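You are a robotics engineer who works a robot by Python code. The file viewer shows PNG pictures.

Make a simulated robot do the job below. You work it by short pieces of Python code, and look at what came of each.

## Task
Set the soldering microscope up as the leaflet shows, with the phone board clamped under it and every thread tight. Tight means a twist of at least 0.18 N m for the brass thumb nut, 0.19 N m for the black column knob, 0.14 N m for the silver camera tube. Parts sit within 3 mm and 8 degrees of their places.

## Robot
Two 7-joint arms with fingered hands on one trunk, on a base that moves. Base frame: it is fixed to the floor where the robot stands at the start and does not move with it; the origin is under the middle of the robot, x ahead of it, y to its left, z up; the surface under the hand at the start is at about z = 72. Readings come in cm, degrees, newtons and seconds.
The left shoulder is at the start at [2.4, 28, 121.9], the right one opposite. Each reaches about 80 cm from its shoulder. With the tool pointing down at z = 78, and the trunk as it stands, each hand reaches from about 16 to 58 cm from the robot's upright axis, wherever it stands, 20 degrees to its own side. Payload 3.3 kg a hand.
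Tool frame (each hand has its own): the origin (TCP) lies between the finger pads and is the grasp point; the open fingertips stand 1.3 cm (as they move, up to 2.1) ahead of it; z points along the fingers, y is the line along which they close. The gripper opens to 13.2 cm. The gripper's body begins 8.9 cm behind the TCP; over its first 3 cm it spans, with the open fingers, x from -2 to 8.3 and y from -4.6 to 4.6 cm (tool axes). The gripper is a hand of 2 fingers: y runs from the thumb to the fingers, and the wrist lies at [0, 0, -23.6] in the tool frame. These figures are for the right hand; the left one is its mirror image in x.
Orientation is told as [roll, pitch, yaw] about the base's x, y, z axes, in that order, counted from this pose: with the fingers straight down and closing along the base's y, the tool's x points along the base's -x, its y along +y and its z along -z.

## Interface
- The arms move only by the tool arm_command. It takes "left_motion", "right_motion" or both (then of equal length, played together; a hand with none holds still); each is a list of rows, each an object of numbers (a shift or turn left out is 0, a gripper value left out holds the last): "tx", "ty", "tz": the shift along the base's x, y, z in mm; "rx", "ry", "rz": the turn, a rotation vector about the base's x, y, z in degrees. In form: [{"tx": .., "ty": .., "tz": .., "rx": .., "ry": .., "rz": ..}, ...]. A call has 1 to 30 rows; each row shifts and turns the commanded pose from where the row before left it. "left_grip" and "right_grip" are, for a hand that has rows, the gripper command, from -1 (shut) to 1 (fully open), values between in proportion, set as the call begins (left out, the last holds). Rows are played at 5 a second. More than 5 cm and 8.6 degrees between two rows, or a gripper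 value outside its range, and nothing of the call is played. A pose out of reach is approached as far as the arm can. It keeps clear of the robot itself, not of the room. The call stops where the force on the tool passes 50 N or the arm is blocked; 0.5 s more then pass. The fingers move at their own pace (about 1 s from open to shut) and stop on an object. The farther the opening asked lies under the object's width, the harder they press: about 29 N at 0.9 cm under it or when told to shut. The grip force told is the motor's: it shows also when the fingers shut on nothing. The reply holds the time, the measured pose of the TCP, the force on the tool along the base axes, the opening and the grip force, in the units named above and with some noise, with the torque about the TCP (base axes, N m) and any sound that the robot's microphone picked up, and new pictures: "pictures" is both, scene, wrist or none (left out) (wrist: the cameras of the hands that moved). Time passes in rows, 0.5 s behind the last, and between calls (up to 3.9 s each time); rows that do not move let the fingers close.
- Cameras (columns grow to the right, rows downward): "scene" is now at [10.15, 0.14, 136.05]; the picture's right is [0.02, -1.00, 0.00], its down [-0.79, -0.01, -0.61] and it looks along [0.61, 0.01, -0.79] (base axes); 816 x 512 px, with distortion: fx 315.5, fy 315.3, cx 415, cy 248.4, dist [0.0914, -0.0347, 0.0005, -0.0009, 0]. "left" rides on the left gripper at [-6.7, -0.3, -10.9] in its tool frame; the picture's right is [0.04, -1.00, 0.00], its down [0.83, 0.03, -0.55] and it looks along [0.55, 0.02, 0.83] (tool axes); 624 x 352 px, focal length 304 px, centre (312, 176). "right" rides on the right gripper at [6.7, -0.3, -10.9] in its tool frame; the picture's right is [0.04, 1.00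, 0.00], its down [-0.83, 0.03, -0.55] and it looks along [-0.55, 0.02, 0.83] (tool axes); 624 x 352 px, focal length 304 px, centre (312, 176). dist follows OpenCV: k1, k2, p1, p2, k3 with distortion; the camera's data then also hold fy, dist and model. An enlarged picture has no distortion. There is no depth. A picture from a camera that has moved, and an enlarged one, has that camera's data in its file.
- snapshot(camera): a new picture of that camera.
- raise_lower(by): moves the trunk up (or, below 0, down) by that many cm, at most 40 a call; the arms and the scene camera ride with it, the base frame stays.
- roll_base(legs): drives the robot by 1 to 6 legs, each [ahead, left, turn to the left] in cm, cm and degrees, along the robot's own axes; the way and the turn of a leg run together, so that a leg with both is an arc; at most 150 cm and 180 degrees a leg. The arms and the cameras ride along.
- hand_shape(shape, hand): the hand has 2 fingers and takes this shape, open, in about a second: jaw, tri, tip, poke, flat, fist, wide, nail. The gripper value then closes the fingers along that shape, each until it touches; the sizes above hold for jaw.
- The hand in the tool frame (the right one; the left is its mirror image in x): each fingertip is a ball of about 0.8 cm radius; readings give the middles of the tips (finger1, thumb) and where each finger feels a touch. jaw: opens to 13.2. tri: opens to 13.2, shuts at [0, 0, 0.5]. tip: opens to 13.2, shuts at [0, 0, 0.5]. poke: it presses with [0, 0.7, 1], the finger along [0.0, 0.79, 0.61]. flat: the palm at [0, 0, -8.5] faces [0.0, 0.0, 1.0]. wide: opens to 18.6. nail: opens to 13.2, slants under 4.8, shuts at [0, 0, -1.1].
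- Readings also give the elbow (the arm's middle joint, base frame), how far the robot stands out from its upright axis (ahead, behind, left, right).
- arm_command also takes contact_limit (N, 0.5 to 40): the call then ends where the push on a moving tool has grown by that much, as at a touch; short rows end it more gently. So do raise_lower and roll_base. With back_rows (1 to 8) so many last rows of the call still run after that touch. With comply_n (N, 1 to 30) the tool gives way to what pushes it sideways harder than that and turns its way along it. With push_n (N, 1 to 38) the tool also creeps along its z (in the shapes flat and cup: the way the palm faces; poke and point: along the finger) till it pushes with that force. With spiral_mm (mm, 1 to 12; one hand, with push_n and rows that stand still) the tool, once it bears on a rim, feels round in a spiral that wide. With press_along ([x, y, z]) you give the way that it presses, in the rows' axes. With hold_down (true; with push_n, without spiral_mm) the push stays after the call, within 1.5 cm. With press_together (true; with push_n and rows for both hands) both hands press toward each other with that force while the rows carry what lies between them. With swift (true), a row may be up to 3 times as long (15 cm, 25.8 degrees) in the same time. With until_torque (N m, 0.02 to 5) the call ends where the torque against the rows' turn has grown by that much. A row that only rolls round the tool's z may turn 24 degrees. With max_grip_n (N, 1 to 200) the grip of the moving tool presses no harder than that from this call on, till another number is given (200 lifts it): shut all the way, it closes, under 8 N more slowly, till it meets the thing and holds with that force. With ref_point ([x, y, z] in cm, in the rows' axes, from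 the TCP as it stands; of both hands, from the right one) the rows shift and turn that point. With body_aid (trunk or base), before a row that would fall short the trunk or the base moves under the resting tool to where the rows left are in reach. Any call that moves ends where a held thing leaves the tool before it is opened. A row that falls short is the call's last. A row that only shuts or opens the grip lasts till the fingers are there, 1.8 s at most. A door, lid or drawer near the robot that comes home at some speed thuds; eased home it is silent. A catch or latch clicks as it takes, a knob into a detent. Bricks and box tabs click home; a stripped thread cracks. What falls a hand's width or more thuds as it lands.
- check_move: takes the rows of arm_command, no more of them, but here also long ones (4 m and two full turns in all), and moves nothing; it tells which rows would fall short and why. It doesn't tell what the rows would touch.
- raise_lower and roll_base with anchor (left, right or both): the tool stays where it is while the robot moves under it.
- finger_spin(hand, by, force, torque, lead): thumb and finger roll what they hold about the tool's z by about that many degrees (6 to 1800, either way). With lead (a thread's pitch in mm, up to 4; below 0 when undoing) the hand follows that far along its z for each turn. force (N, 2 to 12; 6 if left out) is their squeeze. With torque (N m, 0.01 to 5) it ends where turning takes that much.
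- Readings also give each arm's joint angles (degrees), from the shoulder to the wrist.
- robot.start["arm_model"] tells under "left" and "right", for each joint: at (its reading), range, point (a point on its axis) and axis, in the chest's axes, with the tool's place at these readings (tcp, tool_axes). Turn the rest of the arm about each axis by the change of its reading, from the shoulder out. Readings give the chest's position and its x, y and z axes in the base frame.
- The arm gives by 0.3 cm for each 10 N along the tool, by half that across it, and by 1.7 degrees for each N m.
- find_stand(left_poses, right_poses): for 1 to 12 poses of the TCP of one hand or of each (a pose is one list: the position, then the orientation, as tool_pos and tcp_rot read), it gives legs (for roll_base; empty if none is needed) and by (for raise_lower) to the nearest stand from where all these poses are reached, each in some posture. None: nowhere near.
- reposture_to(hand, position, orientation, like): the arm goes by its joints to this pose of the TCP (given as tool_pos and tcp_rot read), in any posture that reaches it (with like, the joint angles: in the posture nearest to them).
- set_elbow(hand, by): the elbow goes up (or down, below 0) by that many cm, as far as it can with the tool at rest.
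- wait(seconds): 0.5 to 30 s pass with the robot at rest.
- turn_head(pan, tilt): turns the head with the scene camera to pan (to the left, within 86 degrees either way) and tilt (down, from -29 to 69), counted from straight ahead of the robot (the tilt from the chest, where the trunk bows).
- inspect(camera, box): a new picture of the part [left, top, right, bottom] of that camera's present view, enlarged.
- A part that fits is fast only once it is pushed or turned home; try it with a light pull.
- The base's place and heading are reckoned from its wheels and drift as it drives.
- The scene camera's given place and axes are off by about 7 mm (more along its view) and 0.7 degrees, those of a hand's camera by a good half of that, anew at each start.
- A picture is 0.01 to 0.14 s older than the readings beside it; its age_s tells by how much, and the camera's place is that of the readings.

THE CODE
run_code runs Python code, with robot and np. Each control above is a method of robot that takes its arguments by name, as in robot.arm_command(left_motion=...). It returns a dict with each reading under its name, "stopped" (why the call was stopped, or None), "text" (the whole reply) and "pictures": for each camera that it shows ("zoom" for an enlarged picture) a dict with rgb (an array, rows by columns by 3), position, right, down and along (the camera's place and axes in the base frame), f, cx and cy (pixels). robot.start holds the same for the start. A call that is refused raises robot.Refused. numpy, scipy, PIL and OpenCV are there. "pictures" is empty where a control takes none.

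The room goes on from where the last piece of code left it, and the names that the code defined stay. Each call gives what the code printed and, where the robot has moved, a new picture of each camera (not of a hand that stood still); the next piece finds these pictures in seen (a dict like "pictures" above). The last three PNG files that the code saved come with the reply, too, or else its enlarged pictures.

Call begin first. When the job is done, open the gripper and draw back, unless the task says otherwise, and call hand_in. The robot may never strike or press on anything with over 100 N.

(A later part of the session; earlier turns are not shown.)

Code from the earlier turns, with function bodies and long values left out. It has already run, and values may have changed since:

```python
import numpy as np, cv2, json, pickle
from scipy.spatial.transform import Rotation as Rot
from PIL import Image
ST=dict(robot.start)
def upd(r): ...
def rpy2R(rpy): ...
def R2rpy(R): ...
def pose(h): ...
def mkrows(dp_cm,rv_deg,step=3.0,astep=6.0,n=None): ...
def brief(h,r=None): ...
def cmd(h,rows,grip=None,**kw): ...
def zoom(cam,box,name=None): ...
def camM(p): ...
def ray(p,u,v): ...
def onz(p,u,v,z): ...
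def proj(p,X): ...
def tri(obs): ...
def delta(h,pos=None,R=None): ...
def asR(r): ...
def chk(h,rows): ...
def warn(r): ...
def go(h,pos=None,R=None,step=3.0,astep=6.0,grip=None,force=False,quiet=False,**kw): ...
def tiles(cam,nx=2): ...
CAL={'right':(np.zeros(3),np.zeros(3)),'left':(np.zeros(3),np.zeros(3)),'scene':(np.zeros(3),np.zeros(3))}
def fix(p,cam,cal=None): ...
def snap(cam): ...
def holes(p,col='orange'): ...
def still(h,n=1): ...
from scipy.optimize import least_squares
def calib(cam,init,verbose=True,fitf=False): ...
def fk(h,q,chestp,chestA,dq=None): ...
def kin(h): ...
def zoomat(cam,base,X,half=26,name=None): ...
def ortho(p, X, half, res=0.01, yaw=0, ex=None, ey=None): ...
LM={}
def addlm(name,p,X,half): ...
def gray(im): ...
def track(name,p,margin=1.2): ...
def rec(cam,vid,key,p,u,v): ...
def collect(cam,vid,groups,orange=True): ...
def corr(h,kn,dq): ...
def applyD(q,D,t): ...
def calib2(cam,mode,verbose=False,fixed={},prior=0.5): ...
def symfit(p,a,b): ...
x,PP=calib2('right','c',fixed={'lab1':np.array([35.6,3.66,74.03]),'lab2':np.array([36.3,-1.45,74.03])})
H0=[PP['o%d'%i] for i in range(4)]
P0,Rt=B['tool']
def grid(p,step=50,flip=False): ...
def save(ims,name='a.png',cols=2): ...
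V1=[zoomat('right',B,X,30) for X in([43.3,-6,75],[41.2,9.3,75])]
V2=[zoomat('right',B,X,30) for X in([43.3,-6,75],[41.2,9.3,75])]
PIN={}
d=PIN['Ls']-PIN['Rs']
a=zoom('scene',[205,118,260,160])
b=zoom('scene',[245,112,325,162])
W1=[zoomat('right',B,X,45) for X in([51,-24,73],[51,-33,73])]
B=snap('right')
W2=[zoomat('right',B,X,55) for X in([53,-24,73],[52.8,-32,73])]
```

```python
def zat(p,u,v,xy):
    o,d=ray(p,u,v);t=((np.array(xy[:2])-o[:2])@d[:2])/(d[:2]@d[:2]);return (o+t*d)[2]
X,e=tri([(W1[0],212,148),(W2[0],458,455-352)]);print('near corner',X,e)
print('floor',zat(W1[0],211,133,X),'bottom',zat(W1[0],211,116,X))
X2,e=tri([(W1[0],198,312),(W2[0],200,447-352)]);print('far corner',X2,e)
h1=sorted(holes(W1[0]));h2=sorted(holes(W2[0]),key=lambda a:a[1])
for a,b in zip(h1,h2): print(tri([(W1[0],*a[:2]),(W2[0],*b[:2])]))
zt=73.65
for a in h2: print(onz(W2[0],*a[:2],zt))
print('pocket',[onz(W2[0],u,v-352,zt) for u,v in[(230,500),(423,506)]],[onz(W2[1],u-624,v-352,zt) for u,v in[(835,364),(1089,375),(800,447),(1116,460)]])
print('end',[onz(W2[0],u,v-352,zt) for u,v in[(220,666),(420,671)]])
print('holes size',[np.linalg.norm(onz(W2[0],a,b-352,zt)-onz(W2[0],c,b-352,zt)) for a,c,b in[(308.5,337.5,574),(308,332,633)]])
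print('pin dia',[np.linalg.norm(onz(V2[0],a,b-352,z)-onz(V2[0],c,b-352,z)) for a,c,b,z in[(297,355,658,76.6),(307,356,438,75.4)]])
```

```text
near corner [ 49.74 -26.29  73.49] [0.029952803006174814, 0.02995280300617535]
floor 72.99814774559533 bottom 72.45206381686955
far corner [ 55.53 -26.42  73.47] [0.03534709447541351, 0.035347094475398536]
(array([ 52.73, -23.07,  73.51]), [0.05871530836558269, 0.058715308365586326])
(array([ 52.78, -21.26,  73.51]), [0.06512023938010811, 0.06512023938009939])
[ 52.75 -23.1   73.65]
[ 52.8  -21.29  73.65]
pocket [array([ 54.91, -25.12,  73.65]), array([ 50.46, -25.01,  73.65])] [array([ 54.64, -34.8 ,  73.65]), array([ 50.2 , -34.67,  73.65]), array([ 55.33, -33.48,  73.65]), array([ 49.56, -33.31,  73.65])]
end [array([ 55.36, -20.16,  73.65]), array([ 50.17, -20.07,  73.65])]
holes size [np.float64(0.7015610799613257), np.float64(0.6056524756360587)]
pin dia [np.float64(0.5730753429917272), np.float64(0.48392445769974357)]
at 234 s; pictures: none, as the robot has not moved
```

```python
def gv(w): return float(np.clip(w/13.2*2-1,-1,1))
def fine(h,pos,R=None,tol=0.04,atol=0.2,n=4,quiet=False,**kw):
    for i in range(n):
        dp,rv=delta(h,pos,asR(R))
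        if np.linalg.norm(dp)<tol and np.linalg.norm(rv)<atol: break
        r=cmd(h,mkrows(dp,rv,1.0,3.0)+[{'tx':0}],**kw);warn(r)
        if r['stopped']: break
    if not quiet: print('fine',i,end=' ');brief(h)
def touch(h,d,lim=2.0,step=0.07,**kw):
    d=np.array(d,float);n=int(np.ceil(np.linalg.norm(d)/step));rows=mkrows(d,[0,0,0],n=n)
    for i in range(0,n,30):
        r=cmd(h,rows[i:i+30],contact_limit=lim,**kw)
        if r['stopped']: break
    brief(h);return r
def tips(h): print(' tips',ST[h+'_fingertips'],[ (k,v) for k,v in ST.items() if k.startswith(h) and 'touch' in k])
cmd('right',[{'tx':0}]*3,gv(7.4))
go('right',[52.53,-29.87,76],[0,0,88.3],step=1.5)
fine('right',[52.53,-29.87,74.6],[0,0,88.3])
r=touch('right',[0,0,-1.3]);tips('right')
```

```text
right pos [52.55, -29.82, 76.17] rot [0.0, -0.2, 88.2] F [-0.2, 0.5, -0.8] T [0.0, 0.03, 0.0] w 7.47 g 0.1 stop: None
fine 3 right pos [52.89, -29.8, 74.68] rot [-0.2, 0.0, 88.2] F [-0.2, 0.0, 0.1] T [-0.02, -0.01, 0.05] w 7.47 g 0.1 stop: None
right pos [52.68, -30.02, 73.82] rot [-0.1, 0.0, 88.2] F [-0.1, 0.3, 0.1] T [-0.02, 0.08, 0.0] w 7.49 g 0.1 stop: stopped in row 14 (right hand): the force on the tool changed by as much as was asked; the commanded pose now lies on the row's line, as far along as the tool got
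 tips [[0.05, 4.49, 0.48], [0.04, -4.58, 0.44]] [('right_touch', [[0.05, 4.74, 1.25], None])]
at 243 s; pictures: scene, right
```

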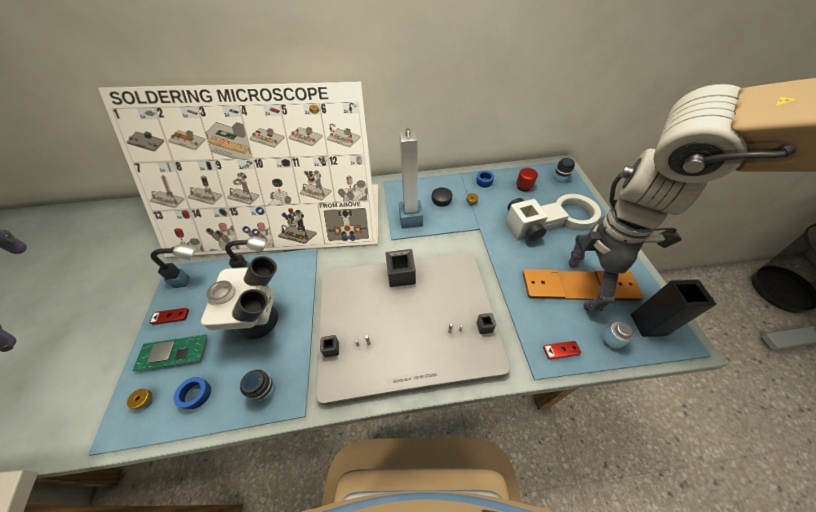

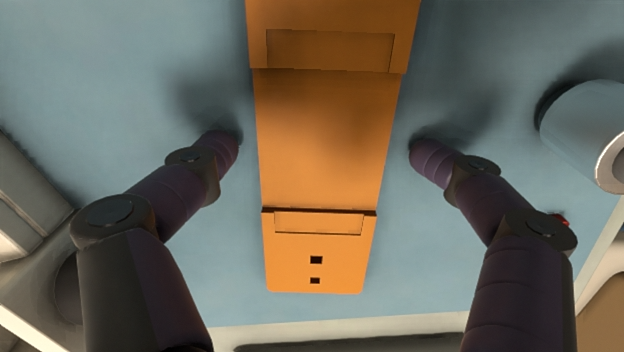

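```python
r=cmd('right',[{'tx':0}]*5,-1,max_grip_n=14);brief('right');tips('right')
r=cmd('right',[{'tz':3}]*5+[{'tx':0}]*2);warn(r);brief('right');tips('right')
```

```text
right pos [52.72, -29.94, 74.17] rot [-0.2, 0.0, 88.2] F [-0.6, -0.1, 5.2] T [-0.04, 0.06, 0.0] w 4.22 g 9.8 stop: None
 tips [[0.01, 3.03, 0.35], [0.01, -2.65, 0.38]] [('right_touch', [[0.0, 2.96, 1.35], [0.13, -2.67, 1.16]])]
  ! right_touch: [[-0.13, 2.93, 1.31], [0.02, -2.9, 1.33]]
right pos [52.82, -29.93, 75.38] rot [-0.2, 0.0, 88.2] F [-0.8, -0.7, -1.3] T [0.0, 0.05, -0.01] w 4.08 g 13.9 stop: None
 tips [[-0.03, 2.94, 0.51], [0.01, -2.65, 0.38]] [('right_touch', [[-0.13, 2.93, 1.31], [0.02, -2.9, 1.33]])]
at 247 s; pictures: scene, right
```

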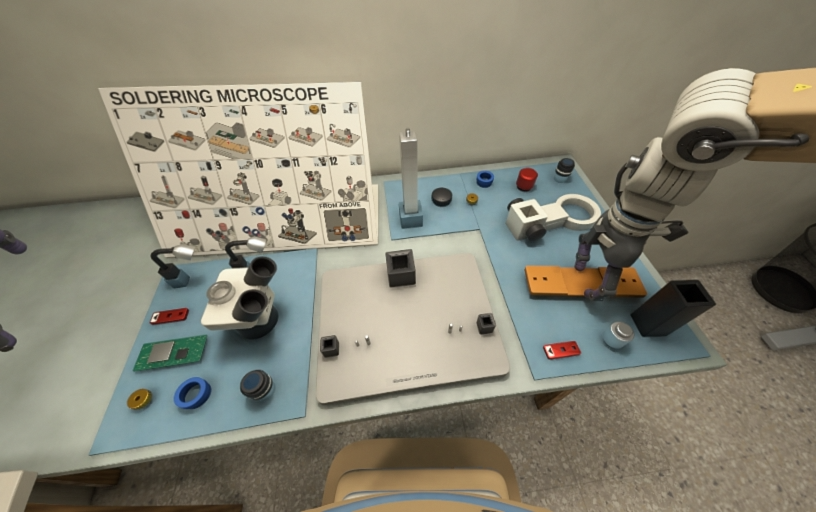

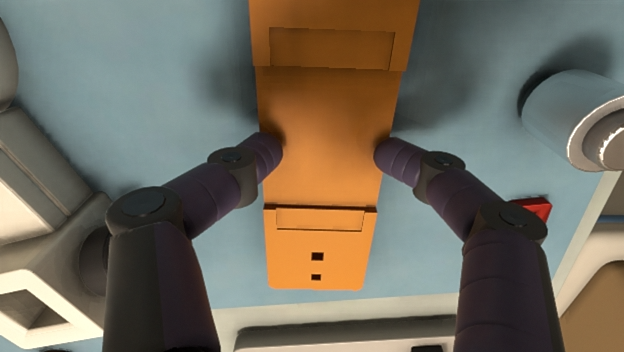

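```python
def rectfit(obs,model,x0):
    # obs: (picture,u,v) per model point; x0: pos, rotvec(deg)
    def f(x):
        R=Rot.from_rotvec(x[3:],degrees=True).as_matrix()
        return np.concatenate([proj(o[0],x[:3]+R@np.array(m))[0]-o[1:] for o,m in zip(obs,model)])
    s=least_squares(f,x0);return s.x,np.sqrt(np.mean(s.fun**2))
B=snap('right');S=snap('scene')
a=zoomat('right',B,[52.7,-24,74.7],50);b=zoomat('right',B,[52.5,-33.5,74.7],55);c=zoomat('scene',S,[52.5,-31,74],42);d=zoomat('right',B,[52.7,-29.9,74.2],50)
save([a,b,c,d])
```

```text
at 247 s; pictures: a.png
```

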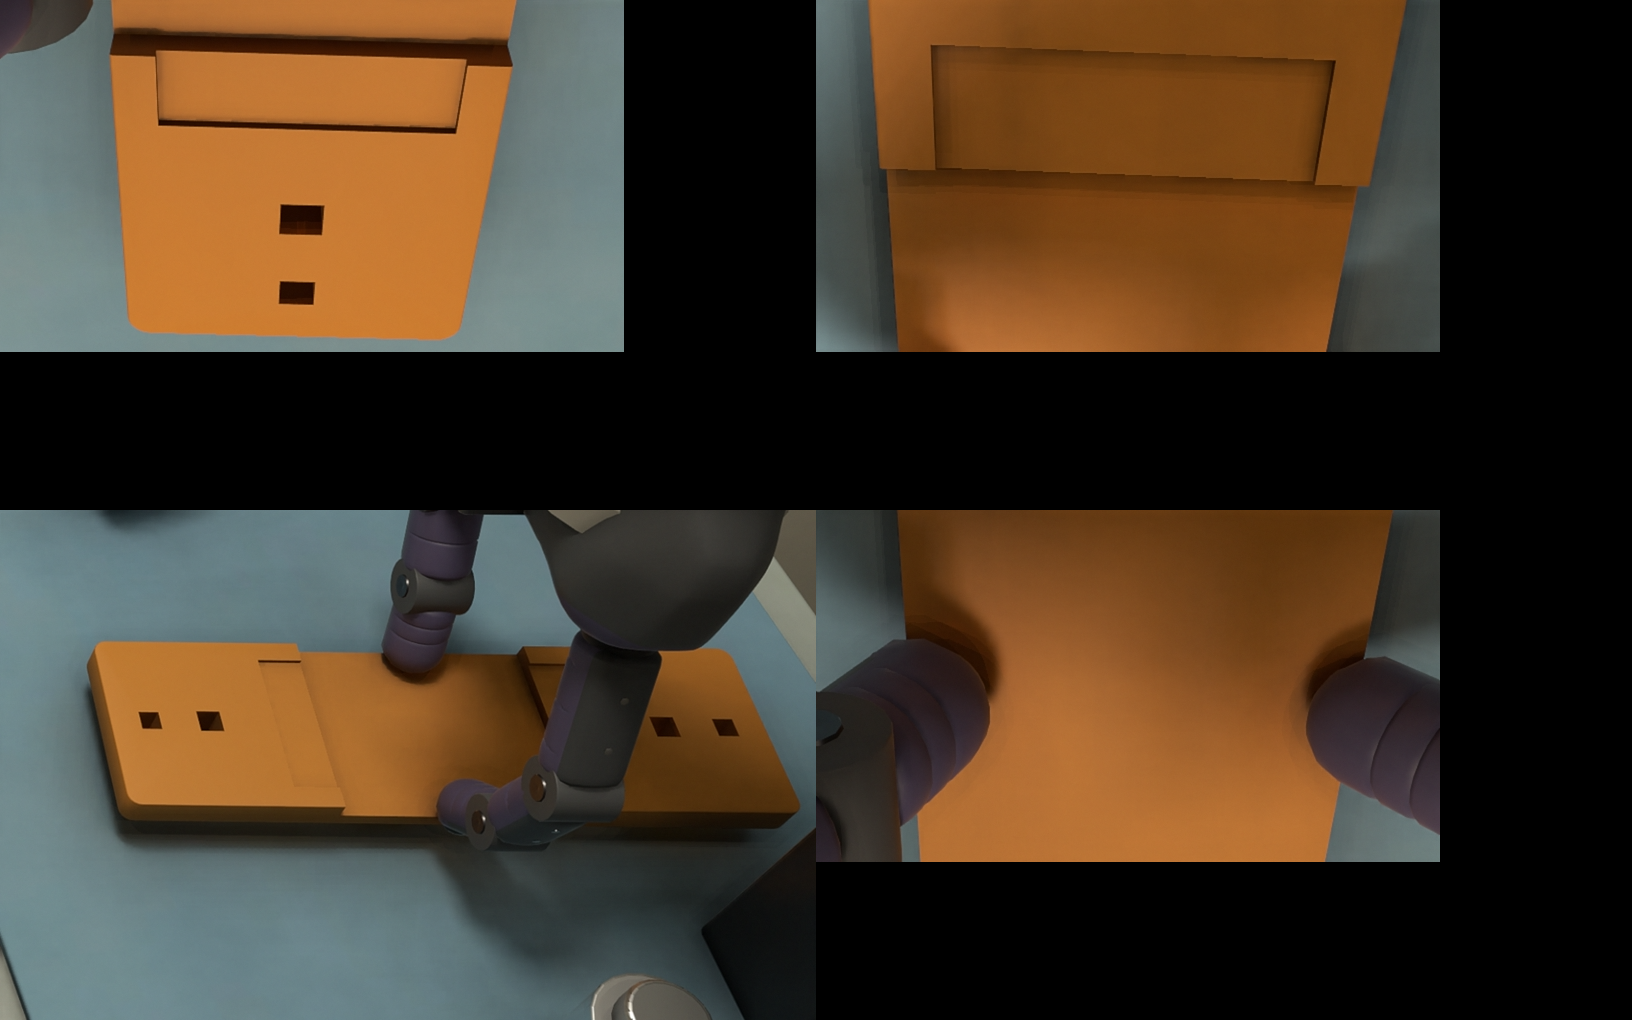

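```python
hs=sorted(holes(a),key=lambda t:t[1]);print(hs)
obs=[(a,*hs[0][:2]),(a,*hs[1][:2]),(a,110,55),(a,513,66),(a,159,125),(a,456,133),(b,931-816,45),(b,1335-816,61),(b,880-816,168),(b,1370-816,187)]
mod=[(0,6.8,0),(0,8.6,0),(2.9,3.5,0),(-2.9,3.5,0),(2.25,4.85,0),(-2.25,4.85,0),(2.25,-4.85,0),(-2.25,-4.85,0),(2.9,-3.5,0),(-2.9,-3.5,0)]
x,e=rectfit(obs,mod,[52.5,-29.9,74.7,0,0,0]);print(x,e)
P0,Rt=a['tool'];Rp=Rot.from_rotvec(x[3:],degrees=True).as_matrix()
print('in tool',Rt.T@(x[:3]-P0))
box=[250,200,390,300]
def hchk():
    q=fix(zoom('right',[226,195,404,295]),'right');print('   holes',np.round(sorted(holes(q),key=lambda t:t[1]),1).tolist(),ST['right_gripper_width'])
hchk()
for d in([10,0,0],[-10,0,0],[0,10,0],[0,-10,0]):
    r=cmd('right',[dict(tx=d[0],ty=d[1],tz=d[2])]+[{'tx':0}]*2);brief('right');hchk()
save([snap('right')])
```

```text
[(301.0061326178612, 219.0, 1304.5), (296.266125676238, 292.4644194756554, 801.0)]
[ 52.64 -29.99  74.8    0.68  -0.62  -1.67] 0.5523393906908731
in tool [0.06 0.18 0.57]
   holes [[320.2, 215.3, 1293.5], [315.7, 288.4, 801.5]] 4.08
right pos [53.7, -29.84, 75.4] rot [-0.1, 0.0, 88.2] F [1.0, 0.2, -0.5] T [0.0, -0.02, -0.02] w 4.08 g 14.3 stop: None
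   holes [[320.1, 215.3, 1290.5], [315.6, 288.4, 797.0]] 4.08
right pos [52.71, -29.86, 75.31] rot [-0.2, 0.0, 88.2] F [1.0, -0.8, -2.4] T [-0.01, 0.0, -0.01] w 4.08 g 14.3 stop: None
   holes [[320.1, 215.3, 1292.5], [315.5, 288.4, 797.0]] 4.08
right pos [52.62, -28.89, 75.25] rot [-0.2, 0.0, 88.2] F [0.7, -0.2, -0.6] T [-0.02, 0.01, 0.01] w 4.08 g 14.1 stop: None
   holes [[320.2, 215.4, 1312.5], [315.5, 288.4, 796.0]] 4.08
right pos [52.62, -29.94, 75.41] rot [-0.2, -0.1, 88.2] F [-0.1, -0.4, -0.8] T [-0.02, 0.03, 0.0] w 4.08 g 14.6 stop: None
   holes [[320.1, 215.3, 1293.5], [315.5, 288.4, 796.0]] 4.08
at 250 s; pictures: scene, a.png
```

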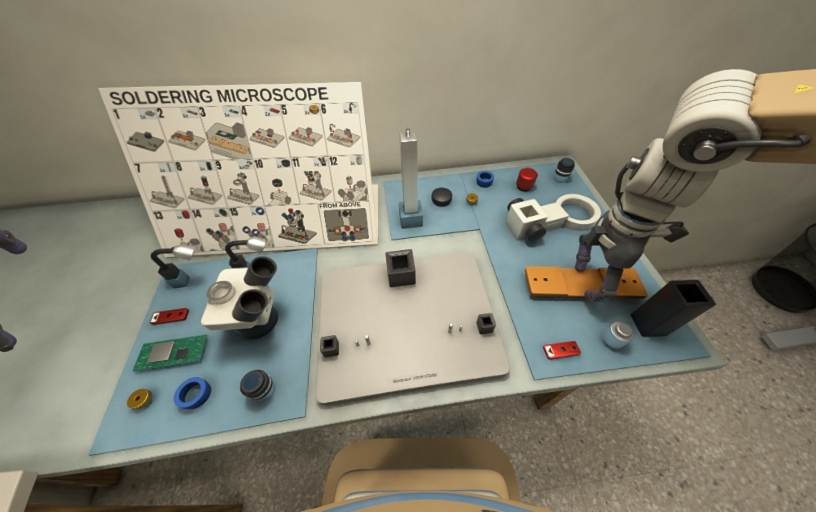

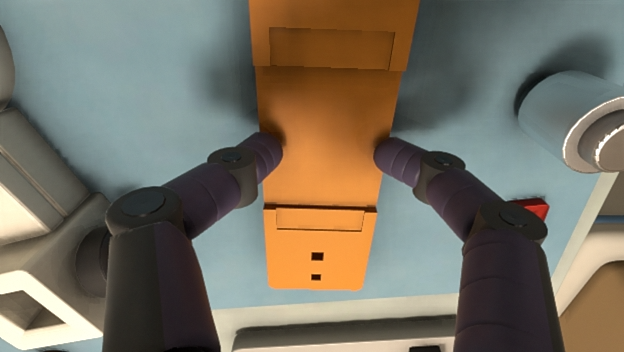

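```python
HP=(Rt.T@(x[:3]-P0),Rt.T@Rp)   # part in tool
def toolfor(hp,X,Rpart):
    Rtool=Rpart@hp[1].T;return np.array(X)-Rtool@hp[0],Rtool
def Rz(a): return Rot.from_euler('z',a,degrees=True).as_matrix()
go('right',[52.6,-29.9,81],step=1.5)
go('right',[50,-15,81],step=1.5)
go('right',[43,-8,81],[0,0,97.7],step=1.5,astep=3)
pT,RT=toolfor(HP,[42.15,1.81,80.0],Rz(7.7));print(pT,R2rpy(RT))
go('right',pT,RT,step=1.5);still('right',2);brief('right');hchk()
```

```text
! right_touch: [[-0.08, 2.86, 1.37], [-0.03, -2.92, 1.26]]
right pos [52.63, -29.68, 80.96] rot [-0.2, 0.0, 88.2] F [-0.7, -0.1, -1.0] T [0.02, -0.03, -0.03] w 4.08 g 14.4 stop: None
  ! right_touch: [[-0.12, 2.9, 1.38], [0.03, -2.91, 1.28]]
right pos [50.02, -14.89, 80.88] rot [-0.2, 0.0, 88.2] F [0.1, 0.1, -0.9] T [0.03, 0.0, -0.01] w 4.11 g 13.8 stop: None
  ! right_touch: [[-0.09, 2.91, 1.46], [0.06, -2.83, 1.29]]
right pos [43.08, -8.25, 81.25] rot [0.0, 0.3, 97.6] F [-1.3, -0.1, -1.2] T [0.0, 0.02, -0.04] w 4.11 g 14.1 stop: None
[42.33  1.9  80.57] [ 0.41  0.69 97.57]
  ! right_touch: [[0.05, 2.79, 1.41], [0.09, -2.89, 1.23]]
right pos [42.46, 1.89, 80.3] rot [0.5, 0.3, 97.7] F [0.6, 0.5, -1.4] T [0.02, 0.03, -0.01] w 4.11 g 14.0 stop: None
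right pos [42.47, 1.88, 80.29] rot [0.4, 0.3, 97.7] F [-0.5, 0.1, -0.9] T [0.01, -0.01, -0.01] w 4.11 g 14.5 stop: None
   holes [[319.0, 215.6, 1326.0], [314.3, 289.1, 826.0]] 4.11
at 257 s; pictures: scene, right, 538_zoom.png
```

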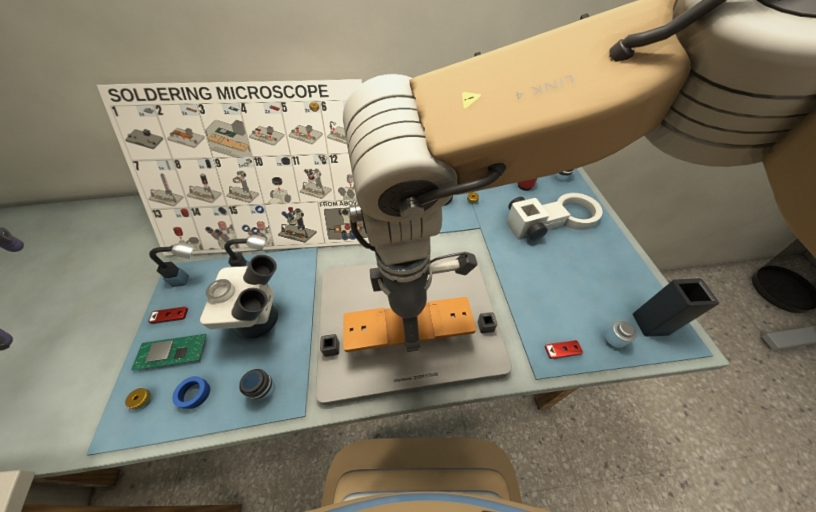

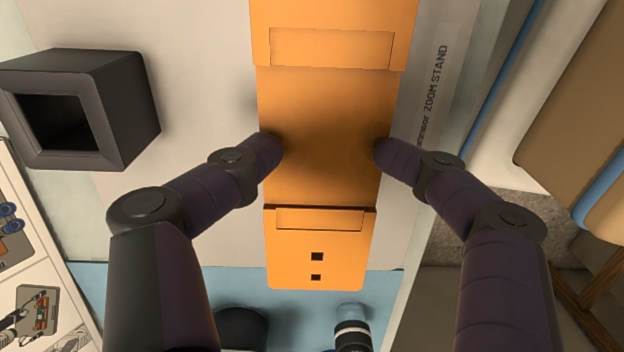

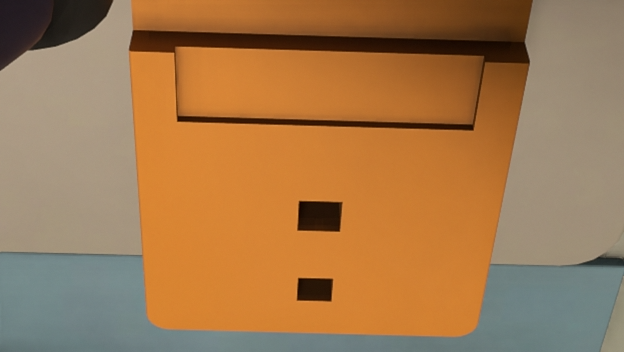

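```python
def warn(r):
    for l in r['text'].split('\n'):
        if any(w in l for w in('out of reach','stopped','sound','heard','blocked','fell','left the','slid','click','thud','crack')): print('  !',l)
B=snap('right')
print(track('lab2',zoomat('right',B,LM['lab2']['X'],30)))
for d in[(0,0,0),(-0.5,0,0),(-0.5,0,0),(-0.5,0,0),(0,0,0),(0,0.5,0),(0,0.5,0),(0,-0.5,0),(0,-0.5,0),(0,0,-1),(0,0,-1),(0,0,-1),(0,0,-1),(0,0,-1),(0,0,0)]:
    r=cmd('right',[dict(tx=d[0],ty=d[1],tz=d[2])]);print(d,r['time_s'],r['right_tool_pos'],r['right_tcp_rot'],r['right_joint angles'],r['chest position'])
B=snap('right')
print(track('lab2',zoomat('right',B,LM['lab2']['X'],30)))
save([B])
```

```text
(array([36.33, -1.55, 74.03]), 0.9161678552627563)
(0, 0, 0) 257.7 [42.48, 1.87, 80.29] [0.4, 0.3, 97.7] [106.7, -15.6, -108.0, 85.7, -69.5, 14.9, 4.1] [11.42, 0.33, 111.53]
(-0.5, 0, 0) 258.1 [42.29, 1.87, 80.23] [0.4, 0.3, 97.7] [106.7, -15.5, -107.9, 85.9, -69.6, 14.8, 4.3] [11.42, 0.33, 111.53]
(-0.5, 0, 0) 258.4 [42.3, 1.87, 80.24] [0.4, 0.3, 97.7] [106.7, -15.5, -107.9, 85.9, -69.6, 14.9, 4.3] [11.42, 0.33, 111.53]
(-0.5, 0, 0) 258.8 [42.24, 1.93, 80.54] [0.4, 0.3, 97.7] [106.8, -15.7, -107.8, 85.8, -69.6, 14.9, 4.4] [11.42, 0.33, 111.53]
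(0, 0, 0) 259.1 [42.25, 1.94, 80.54] [0.4, 0.3, 97.7] [106.8, -15.7, -107.8, 85.8, -69.6, 14.9, 4.4] [11.42, 0.33, 111.53]
(0, 0.5, 0) 259.4 [42.24, 1.94, 80.54] [0.4, 0.3, 97.7] [106.8, -15.7, -107.8, 85.8, -69.6, 14.9, 4.4] [11.42, 0.33, 111.53]
(0, 0.5, 0) 259.7 [42.24, 1.94, 80.54] [0.4, 0.3, 97.7] [106.8, -15.7, -107.8, 85.8, -69.6, 14.9, 4.4] [11.42, 0.33, 111.53]
(0, -0.5, 0) 260.0 [42.24, 1.94, 80.54] [0.4, 0.3, 97.7] [106.8, -15.7, -107.8, 85.8, -69.6, 14.9, 4.4] [11.42, 0.33, 111.53]
(0, -0.5, 0) 260.7 [42.16, 1.76, 80.46] [0.4, 0.3, 97.7] [106.7, -15.4, -107.7, 86.4, -69.6, 14.7, 4.6] [11.42, 0.33, 111.53]
(0, 0, -1) 261.1 [42.17, 1.79, 80.41] [0.4, 0.3, 97.7] [106.7, -15.5, -107.8, 86.2, -69.6, 14.7, 4.5] [11.42, 0.33, 111.53]
(0, 0, -1) 261.7 [42.06, 1.85, 80.13] [0.4, 0.4, 97.7] [106.9, -15.9, -109.2, 86.4, -68.1, 15.0, 5.2] [11.29, 0.28, 111.69]
(0, 0, -1) 262.2 [42.16, 1.94, 80.03] [0.4, 0.3, 97.7] [106.8, -15.9, -109.2, 86.4, -68.0, 14.9, 5.1] [11.3, 0.27, 111.67]
(0, 0, -1) 262.6 [42.12, 1.9, 80.04] [0.4, 0.3, 97.7] [106.7, -15.9, -109.3, 86.3, -67.9, 14.8, 5.1] [11.3, 0.27, 111.67]
(0, 0, -1) 263.2 [42.21, 2.03, 79.98] [0.4, 0.3, 97.7] [106.6, -16.2, -109.5, 85.9, -67.9, 14.9, 4.9] [11.3, 0.28, 111.67]
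(0, 0, 0) 263.5 [42.2, 2.03, 79.98] [0.4, 0.3, 97.7] [106.6, -16.2, -109.5, 85.9, -67.9, 14.8, 5.0] [11.3, 0.27, 111.67]
(array([36.18, -1.54, 74.03]), 0.9153791069984436)
at 264 s; pictures: scene, right, a.png
```

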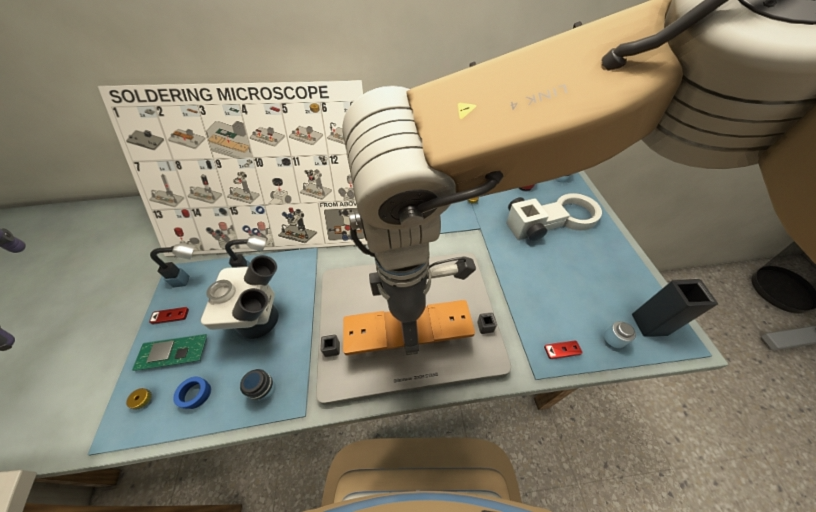

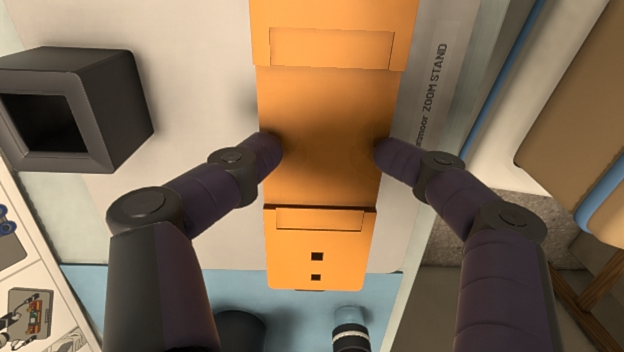

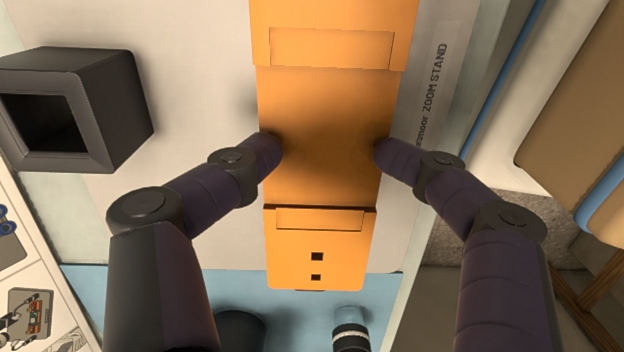

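```python
ref=zoomat('right',B,LM['lab2']['X'],30)
bx=None
u,v=proj(B,LM['lab2']['X'])[0];bx=[round(u-53),round(v-30),round(u+53),round(v+30)]
ref=fix(zoom('right',bx),'right')
X0,_=track('lab2',ref);print(X0)
cum=np.zeros(3)
for d in[(0.5,0,0)]*5+[(-0.5,0,0)]*5+[(0,0.5,0)]*4+[(0,-0.5,0)]*4:
    r=cmd('right',[dict(tx=d[0],ty=d[1],tz=d[2])]+[{'tx':0}]*2);cum+=d
    q=fix(zoom('right',bx),'right');q2=dict(ref);q2['rgb']=q['rgb']
    X,_=track('lab2',q2);print(cum,'seen',-(X-X0)*10,'read',r['right_tool_pos'],r['right_tcp_rot'],track('lab2',q)[0])
save([B])
```

```text
[36.17 -1.54 74.03]
[0.5 0.  0. ] seen [-0.  -0.1 -0. ] read [42.21, 2.03, 79.98] [0.4, 0.3, 97.7] [36.17 -1.54 74.03]
[1. 0. 0.] seen [ 1.4 -1.1 -0. ] read [42.29, 1.89, 79.85] [0.4, 0.3, 97.7] [36.15 -1.67 74.03]
[1.5 0.  0. ] seen [ 1.4 -1.1 -0. ] read [42.29, 1.88, 79.85] [0.4, 0.3, 97.7] [36.15 -1.66 74.03]
[2. 0. 0.] seen [ 1.9 -0.3 -0. ] read [42.4, 1.96, 79.94] [0.4, 0.3, 97.7] [36.22 -1.6  74.03]
[2.5 0.  0. ] seen [ 2.  -0.3 -0. ] read [42.41, 1.96, 79.94] [0.4, 0.3, 97.7] [36.21 -1.6  74.03]
[2. 0. 0.] seen [ 2.  -0.2 -0. ] read [42.41, 1.96, 79.94] [0.4, 0.3, 97.7] [36.21 -1.6  74.03]
[1.5 0.  0. ] seen [ 1.9 -0.2 -0. ] read [42.41, 1.96, 79.94] [0.4, 0.3, 97.7] [36.21 -1.61 74.03]
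[1. 0. 0.] seen [ 0.9 -0.2 -0. ] read [42.42, 1.96, 80.0] [0.4, 0.3, 97.7] [36.31 -1.59 74.03]
[0.5 0.  0. ] seen [ 0.9 -0.1 -0. ] read [42.43, 1.96, 80.0] [0.4, 0.3, 97.7] [36.31 -1.58 74.03]
[0. 0. 0.] seen [ 0.9 -0.1 -0. ] read [42.43, 1.96, 80.0] [0.4, 0.3, 97.7] [36.31 -1.58 74.03]
[0.  0.5 0. ] seen [ 0.9 -0.1 -0. ] read [42.43, 1.96, 80.0] [0.4, 0.3, 97.7] [36.31 -1.59 74.03]
[0. 1. 0.] seen [ 0.3 -0.1 -0. ] read [42.24, 2.01, 79.91] [0.4, 0.3, 97.7] [36.19 -1.66 74.03]
[0.  1.5 0. ] seen [ 0.3 -0.1 -0. ] read [42.25, 2.01, 79.91] [0.4, 0.3, 97.7] [36.19 -1.67 74.03]
[0. 2. 0.] seen [ 0.1  1.  -0. ] read [42.18, 2.13, 79.77] [0.4, 0.3, 97.7] [36.33 -1.51 74.03]
[0.  1.5 0. ] seen [ 0.1  0.9 -0. ] read [42.18, 2.12, 79.74] [0.4, 0.3, 97.7] [36.34 -1.5  74.03]
[0. 1. 0.] seen [ 0.1  0.9 -0. ] read [42.18, 2.12, 79.74] [0.4, 0.3, 97.7] [36.33 -1.5  74.03]
[0.  0.5 0. ] seen [ 0.1 -0.  -0. ] read [42.27, 1.98, 79.85] [0.4, 0.3, 97.7] [36.32 -1.58 74.03]
[0. 0. 0.] seen [ 0.1 -0.  -0. ] read [42.28, 1.98, 79.85] [0.4, 0.3, 97.7] [36.32 -1.59 74.03]
at 276 s; pictures: scene, a.png
```

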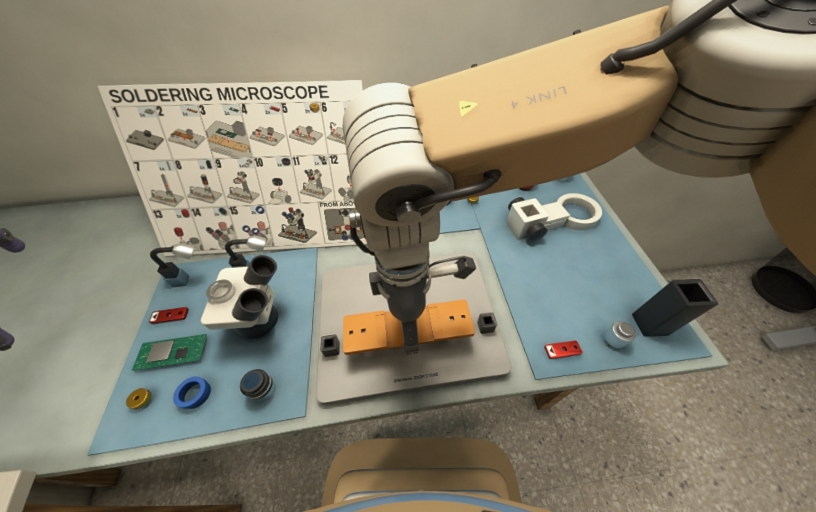

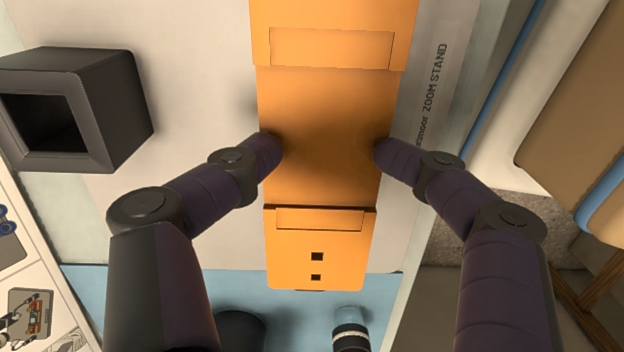

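```python
r=cmd('right',[dict(tx=2.0,ty=-1.2,tz=-8)]+[{'tx':0}]*2);brief('right')
print(track('lab2',fix(zoom('right',bx),'right')))
r=touch('right',[0,0,-1.6],lim=2.0,step=0.08);hchk()
B=snap('right');S=snap('scene')
save([zoomat('right',B,[41.2,9,77.5],40),zoomat('scene',S,[42,2,77],50)])
```

```text
right pos [42.38, 1.84, 79.06] rot [0.4, 0.3, 97.7] F [0.1, -0.2, -1.4] T [-0.01, 0.01, -0.03] w 4.11 g 13.8 stop: None
(array([36.25, -1.57, 74.03]), 0.9070553779602051)
right pos [42.39, 1.78, 77.5] rot [0.4, 0.3, 97.7] F [-1.0, 0.1, -1.7] T [-0.04, 0.01, 0.0] w 4.05 g 14.4 stop: None
   holes [[317.7, 215.8, 1355.5], [312.6, 290.2, 821.5]] 4.05
at 281 s; pictures: scene, right, a.png
```

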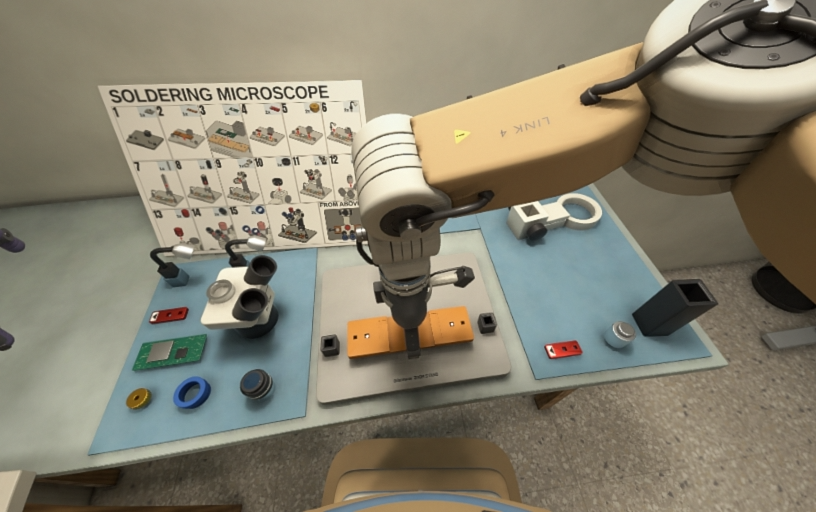

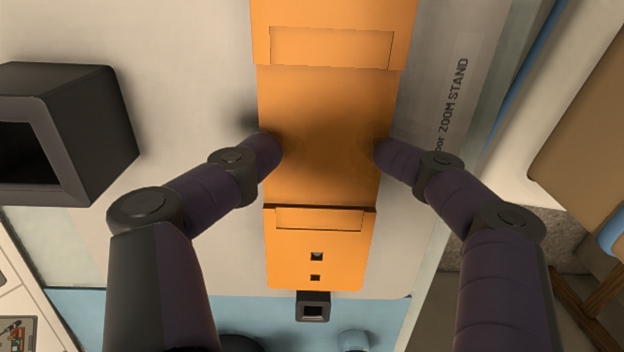

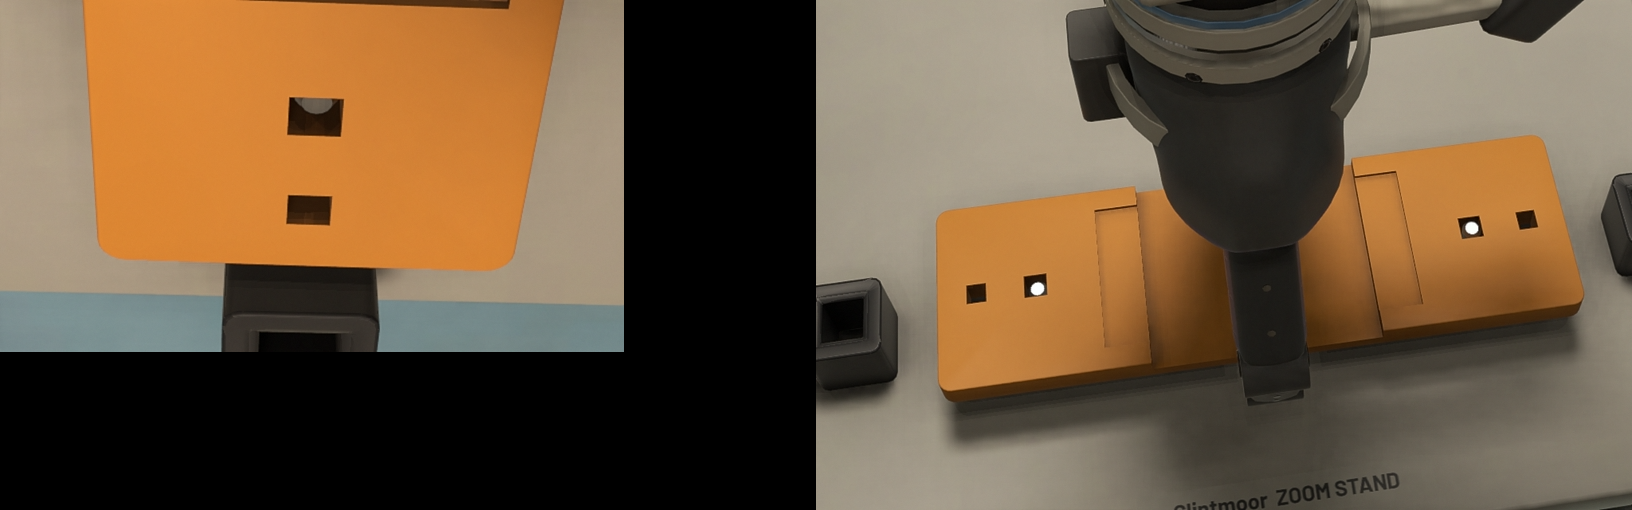

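```python
r=touch('right',[0,0,-2.2],lim=3.0,step=0.08);hchk()
B=snap('right');S=snap('scene')
save([zoomat('right',B,[41.2,9,75.5],40),zoomat('scene',S,[42,2,75],50)])
```

```text
right pos [42.35, 1.87, 75.92] rot [0.4, 0.3, 97.7] F [0.6, -1.7, -1.0] T [-0.03, 0.0, 0.0] w 4.05 g 14.4 stop: stopped in row 22 (right hand): the force on the tool changed by as much as was asked; the commanded pose now lies on the row's line, as far along as the tool got
   holes [[319.3, 248.7, 4567.0]] 4.05
at 286 s; pictures: scene, right, a.png
```

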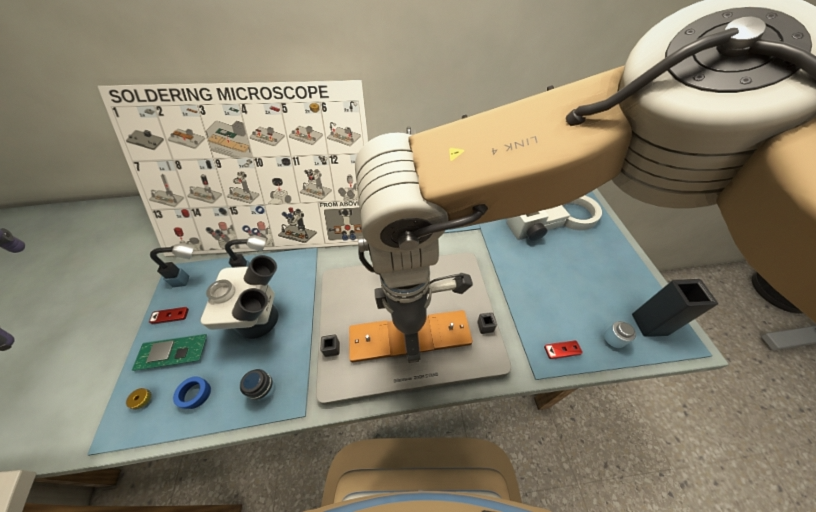

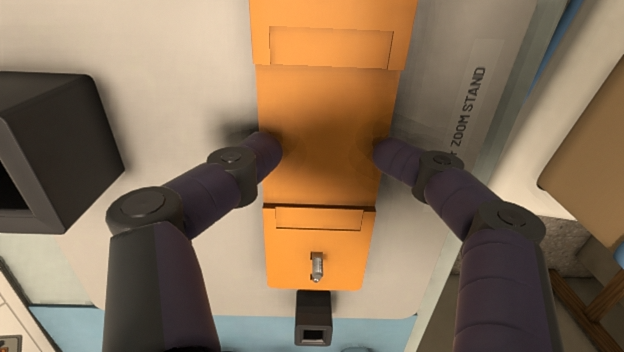

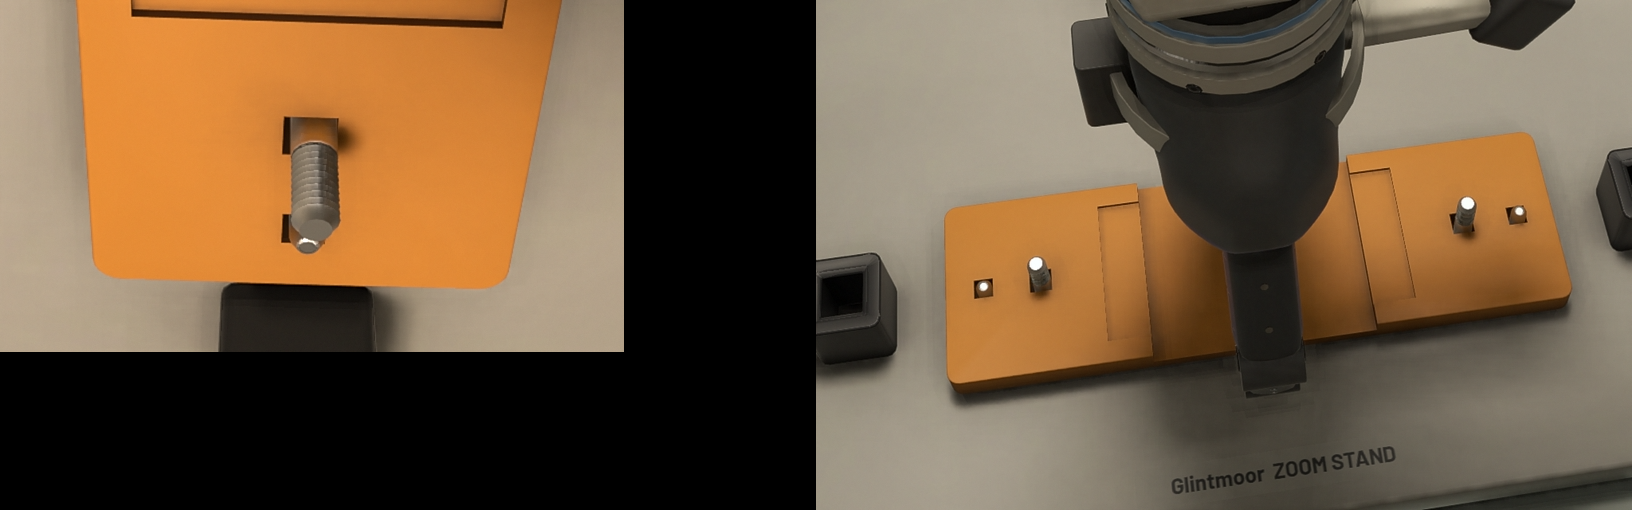

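```python
r=cmd('right',[dict(tx=-0.5,ty=-0.5)]);r=touch('right',[0,0,-0.7],lim=4.0,step=0.06)
r=cmd('right',[{'tx':0}]*4,gv(7.5));warn(r);brief('right')
go('right',[42.3,1.8,83],step=1.5)
B=snap('right');S=snap('scene')
V3=[zoomat('right',B,[41.5,6.5,75],45),zoomat('right',B,[42.7,-2.5,75],45)]
save(V3)
```

```text
right pos [42.36, 1.89, 75.62] rot [0.4, 0.3, 97.7] F [-0.3, -1.0, -0.7] T [0.05, 0.02, -0.01] w 4.05 g 14.0 stop: stopped in row 6 (right hand): the force on the tool changed by as much as was asked; the commanded pose now lies on the row's line, as far along as the tool got
right pos [42.33, 1.73, 75.56] rot [0.4, 0.3, 97.7] F [-0.9, 0.3, -0.1] T [-0.04, 0.0, -0.04] w 7.46 g 0.1 stop: None
right pos [42.13, 1.94, 83.11] rot [0.4, 0.3, 97.7] F [0.1, -0.3, -0.6] T [-0.04, 0.01, -0.01] w 7.46 g 0.0 stop: None
at 291 s; pictures: scene, right, a.png
```

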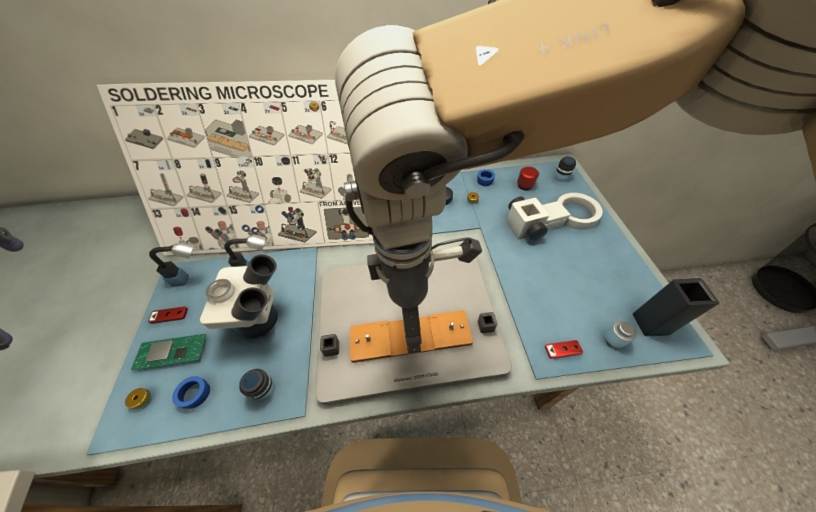

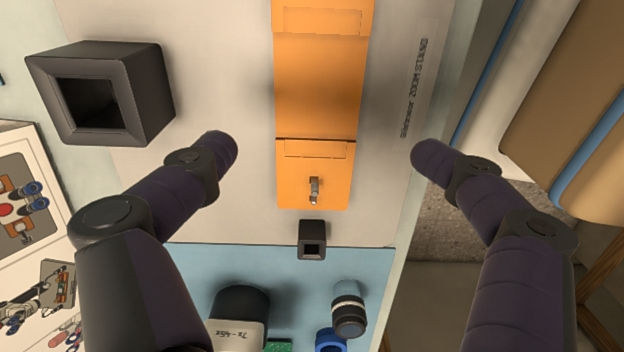

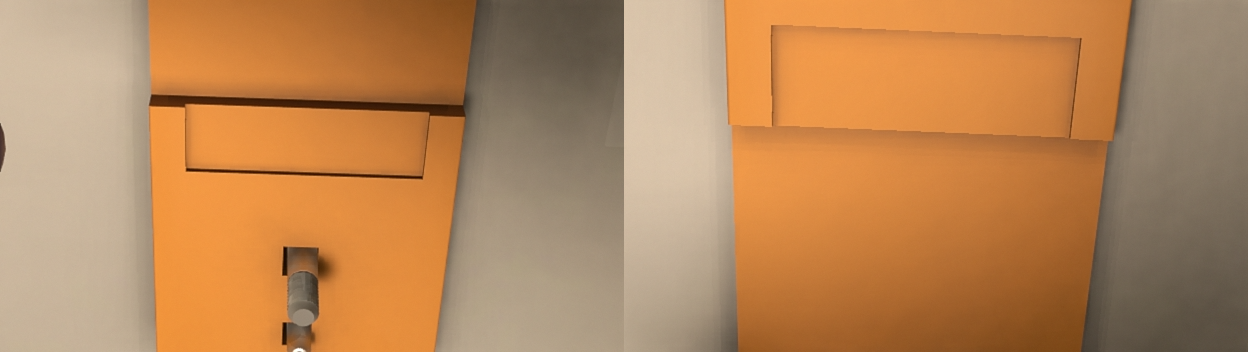

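```python
def cmdpose_note(): pass
go('right',[42,-10,90],[0,0,97.7])
go('right',[44,-30,92],[0,0,90])
upd(robot.hand_shape(shape='jaw',hand='left'))
go('left',[36,46,90],[0,0,150])
go('left',[30,42,80],[0,-22,180+7]) if False else None
go('left',[30,43,82],[0,22,187]);still('left',2)
B=snap('left')
W1=[zoomat('left',B,[40.5,40,73.3],50),zoomat('left',B,[47,43,73.3],35)]
go('left',[36,46,90],[0,0,150])
go('left',[40.5,43,84],[0,0,97.7]);still('left',2)
B=snap('left')
W2=[zoomat('left',B,[40.8,40,73.3],70),zoomat('left',B,[47.5,43,73.3],45)]
save(W1+W2)
```

```text
right pos [42.11, -10.3, 90.1] rot [0.0, 0.1, 97.8] F [0.2, 0.0, -0.3] T [0.0, -0.01, 0.0] w 7.46 g 0.0 stop: None
right pos [43.95, -29.96, 91.85] rot [0.3, 0.0, 90.0] F [-1.0, 0.8, -0.6] T [0.01, 0.0, -0.02] w 7.46 g 0.1 stop: None
CHECK: left hand would fall short: row 1, 2, 3, 4, 5 (row 1: joint 3, 5 at its end (1 is at the shoulder); short by 0.8 cm and 3.0 degrees; another posture of the arm reaches the last pose; with body_aid the robot looks for a place from which the rows are in reach)
left fingertips at the last pose, as now bent (base frame): [[32.4, 39.7, 89.5], [39.8, 52.5, 89.5]]
Traceback (most recent call last):
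  File "code42", line 6, in <module>
    go('left',[36,46,90],[0,0,150])
    ~~^^^^^^^^^^^^^^^^^^^^^^^^^^^^^
  File "code9", line 8, in go
    print('CHECK:',c['text']);raise RuntimeError('out of reach')
                              ^^^^^^^^^^^^^^^^^^^^^^^^^^^^^^^^^^
RuntimeError: out of reach
at 296 s; pictures: scene, right
```

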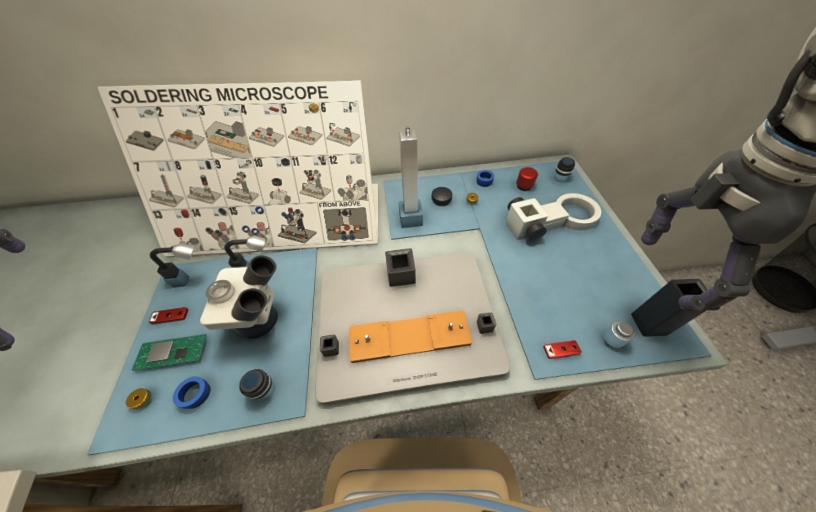

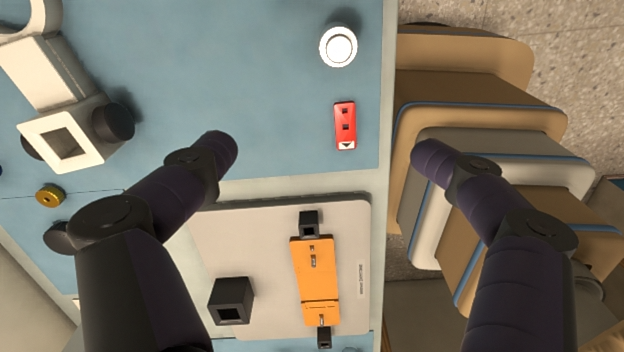

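```python
go('left',[41,44,85],[0,0,97.7]);still('left',2);print(ST['left_joint angles'],ST['left_elbow'])
B=snap('left')
W2=[zoomat('left',B,[40.8,40,73.3],70),zoomat('left',B,[47.5,43,73.3],45)]
save(W2)
for pos,rpy in[([33,45,82],[0,0,187]),([34,45,82],[0,20,187]),([41,52,80],[-25,0,97])]:
    dp,rv=delta('left',pos,rpy2R(rpy));print(pos,rpy,chk('left',mkrows(dp,rv))['text'])
```

```text
left pos [40.93, 44.19, 85.0] rot [0.1, 0.3, 97.9] F [-0.1, 0.5, 0.5] T [0.0, 0.0, -0.03] w 13.17 g 0.1 stop: None
[141.7, 66.3, -143.6, 118.4, -74.8, 12.1, -37.0] [23.73, 54.21, 119.99]
[33, 45, 82] [0, 0, 187] left hand would fall short: row 14, 15 (row 14: joint 3, 5 at its end (1 is at the shoulder); short by 0.7 cm and 6.0 degrees; another posture of the arm reaches the last pose; with body_aid the robot looks for a place from which the rows are in reach)
left fingertips at the last pose, as now bent (base frame): [[34.0, 37.5, 81.5], [32.2, 52.2, 81.5]]
[34, 45, 82] [0, 20, 187] left hand would fall short: row 8, 9, 10, 11, 12, 13, 14, 15, 16 (row 8: joint 3, 5 at its end (1 is at the shoulder); short by 0.4 cm and 4.0 degrees; the last pose is in reach with the trunk moved by 5.0 cm; with body_aid the robot looks for a place from which the rows are in reach)
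left fingertips at the last pose, as now bent (base frame): [[35.3, 37.6, 81.5], [33.5, 52.3, 81.5]]
[41, 52, 80] [-25, 0, 97] every row is in reach
left fingertips at the last pose, as now bent (base frame): [[34.7, 51.2, 76.4], [48.0, 52.8, 82.7]]
at 298 s; pictures: scene, left, a.png
```

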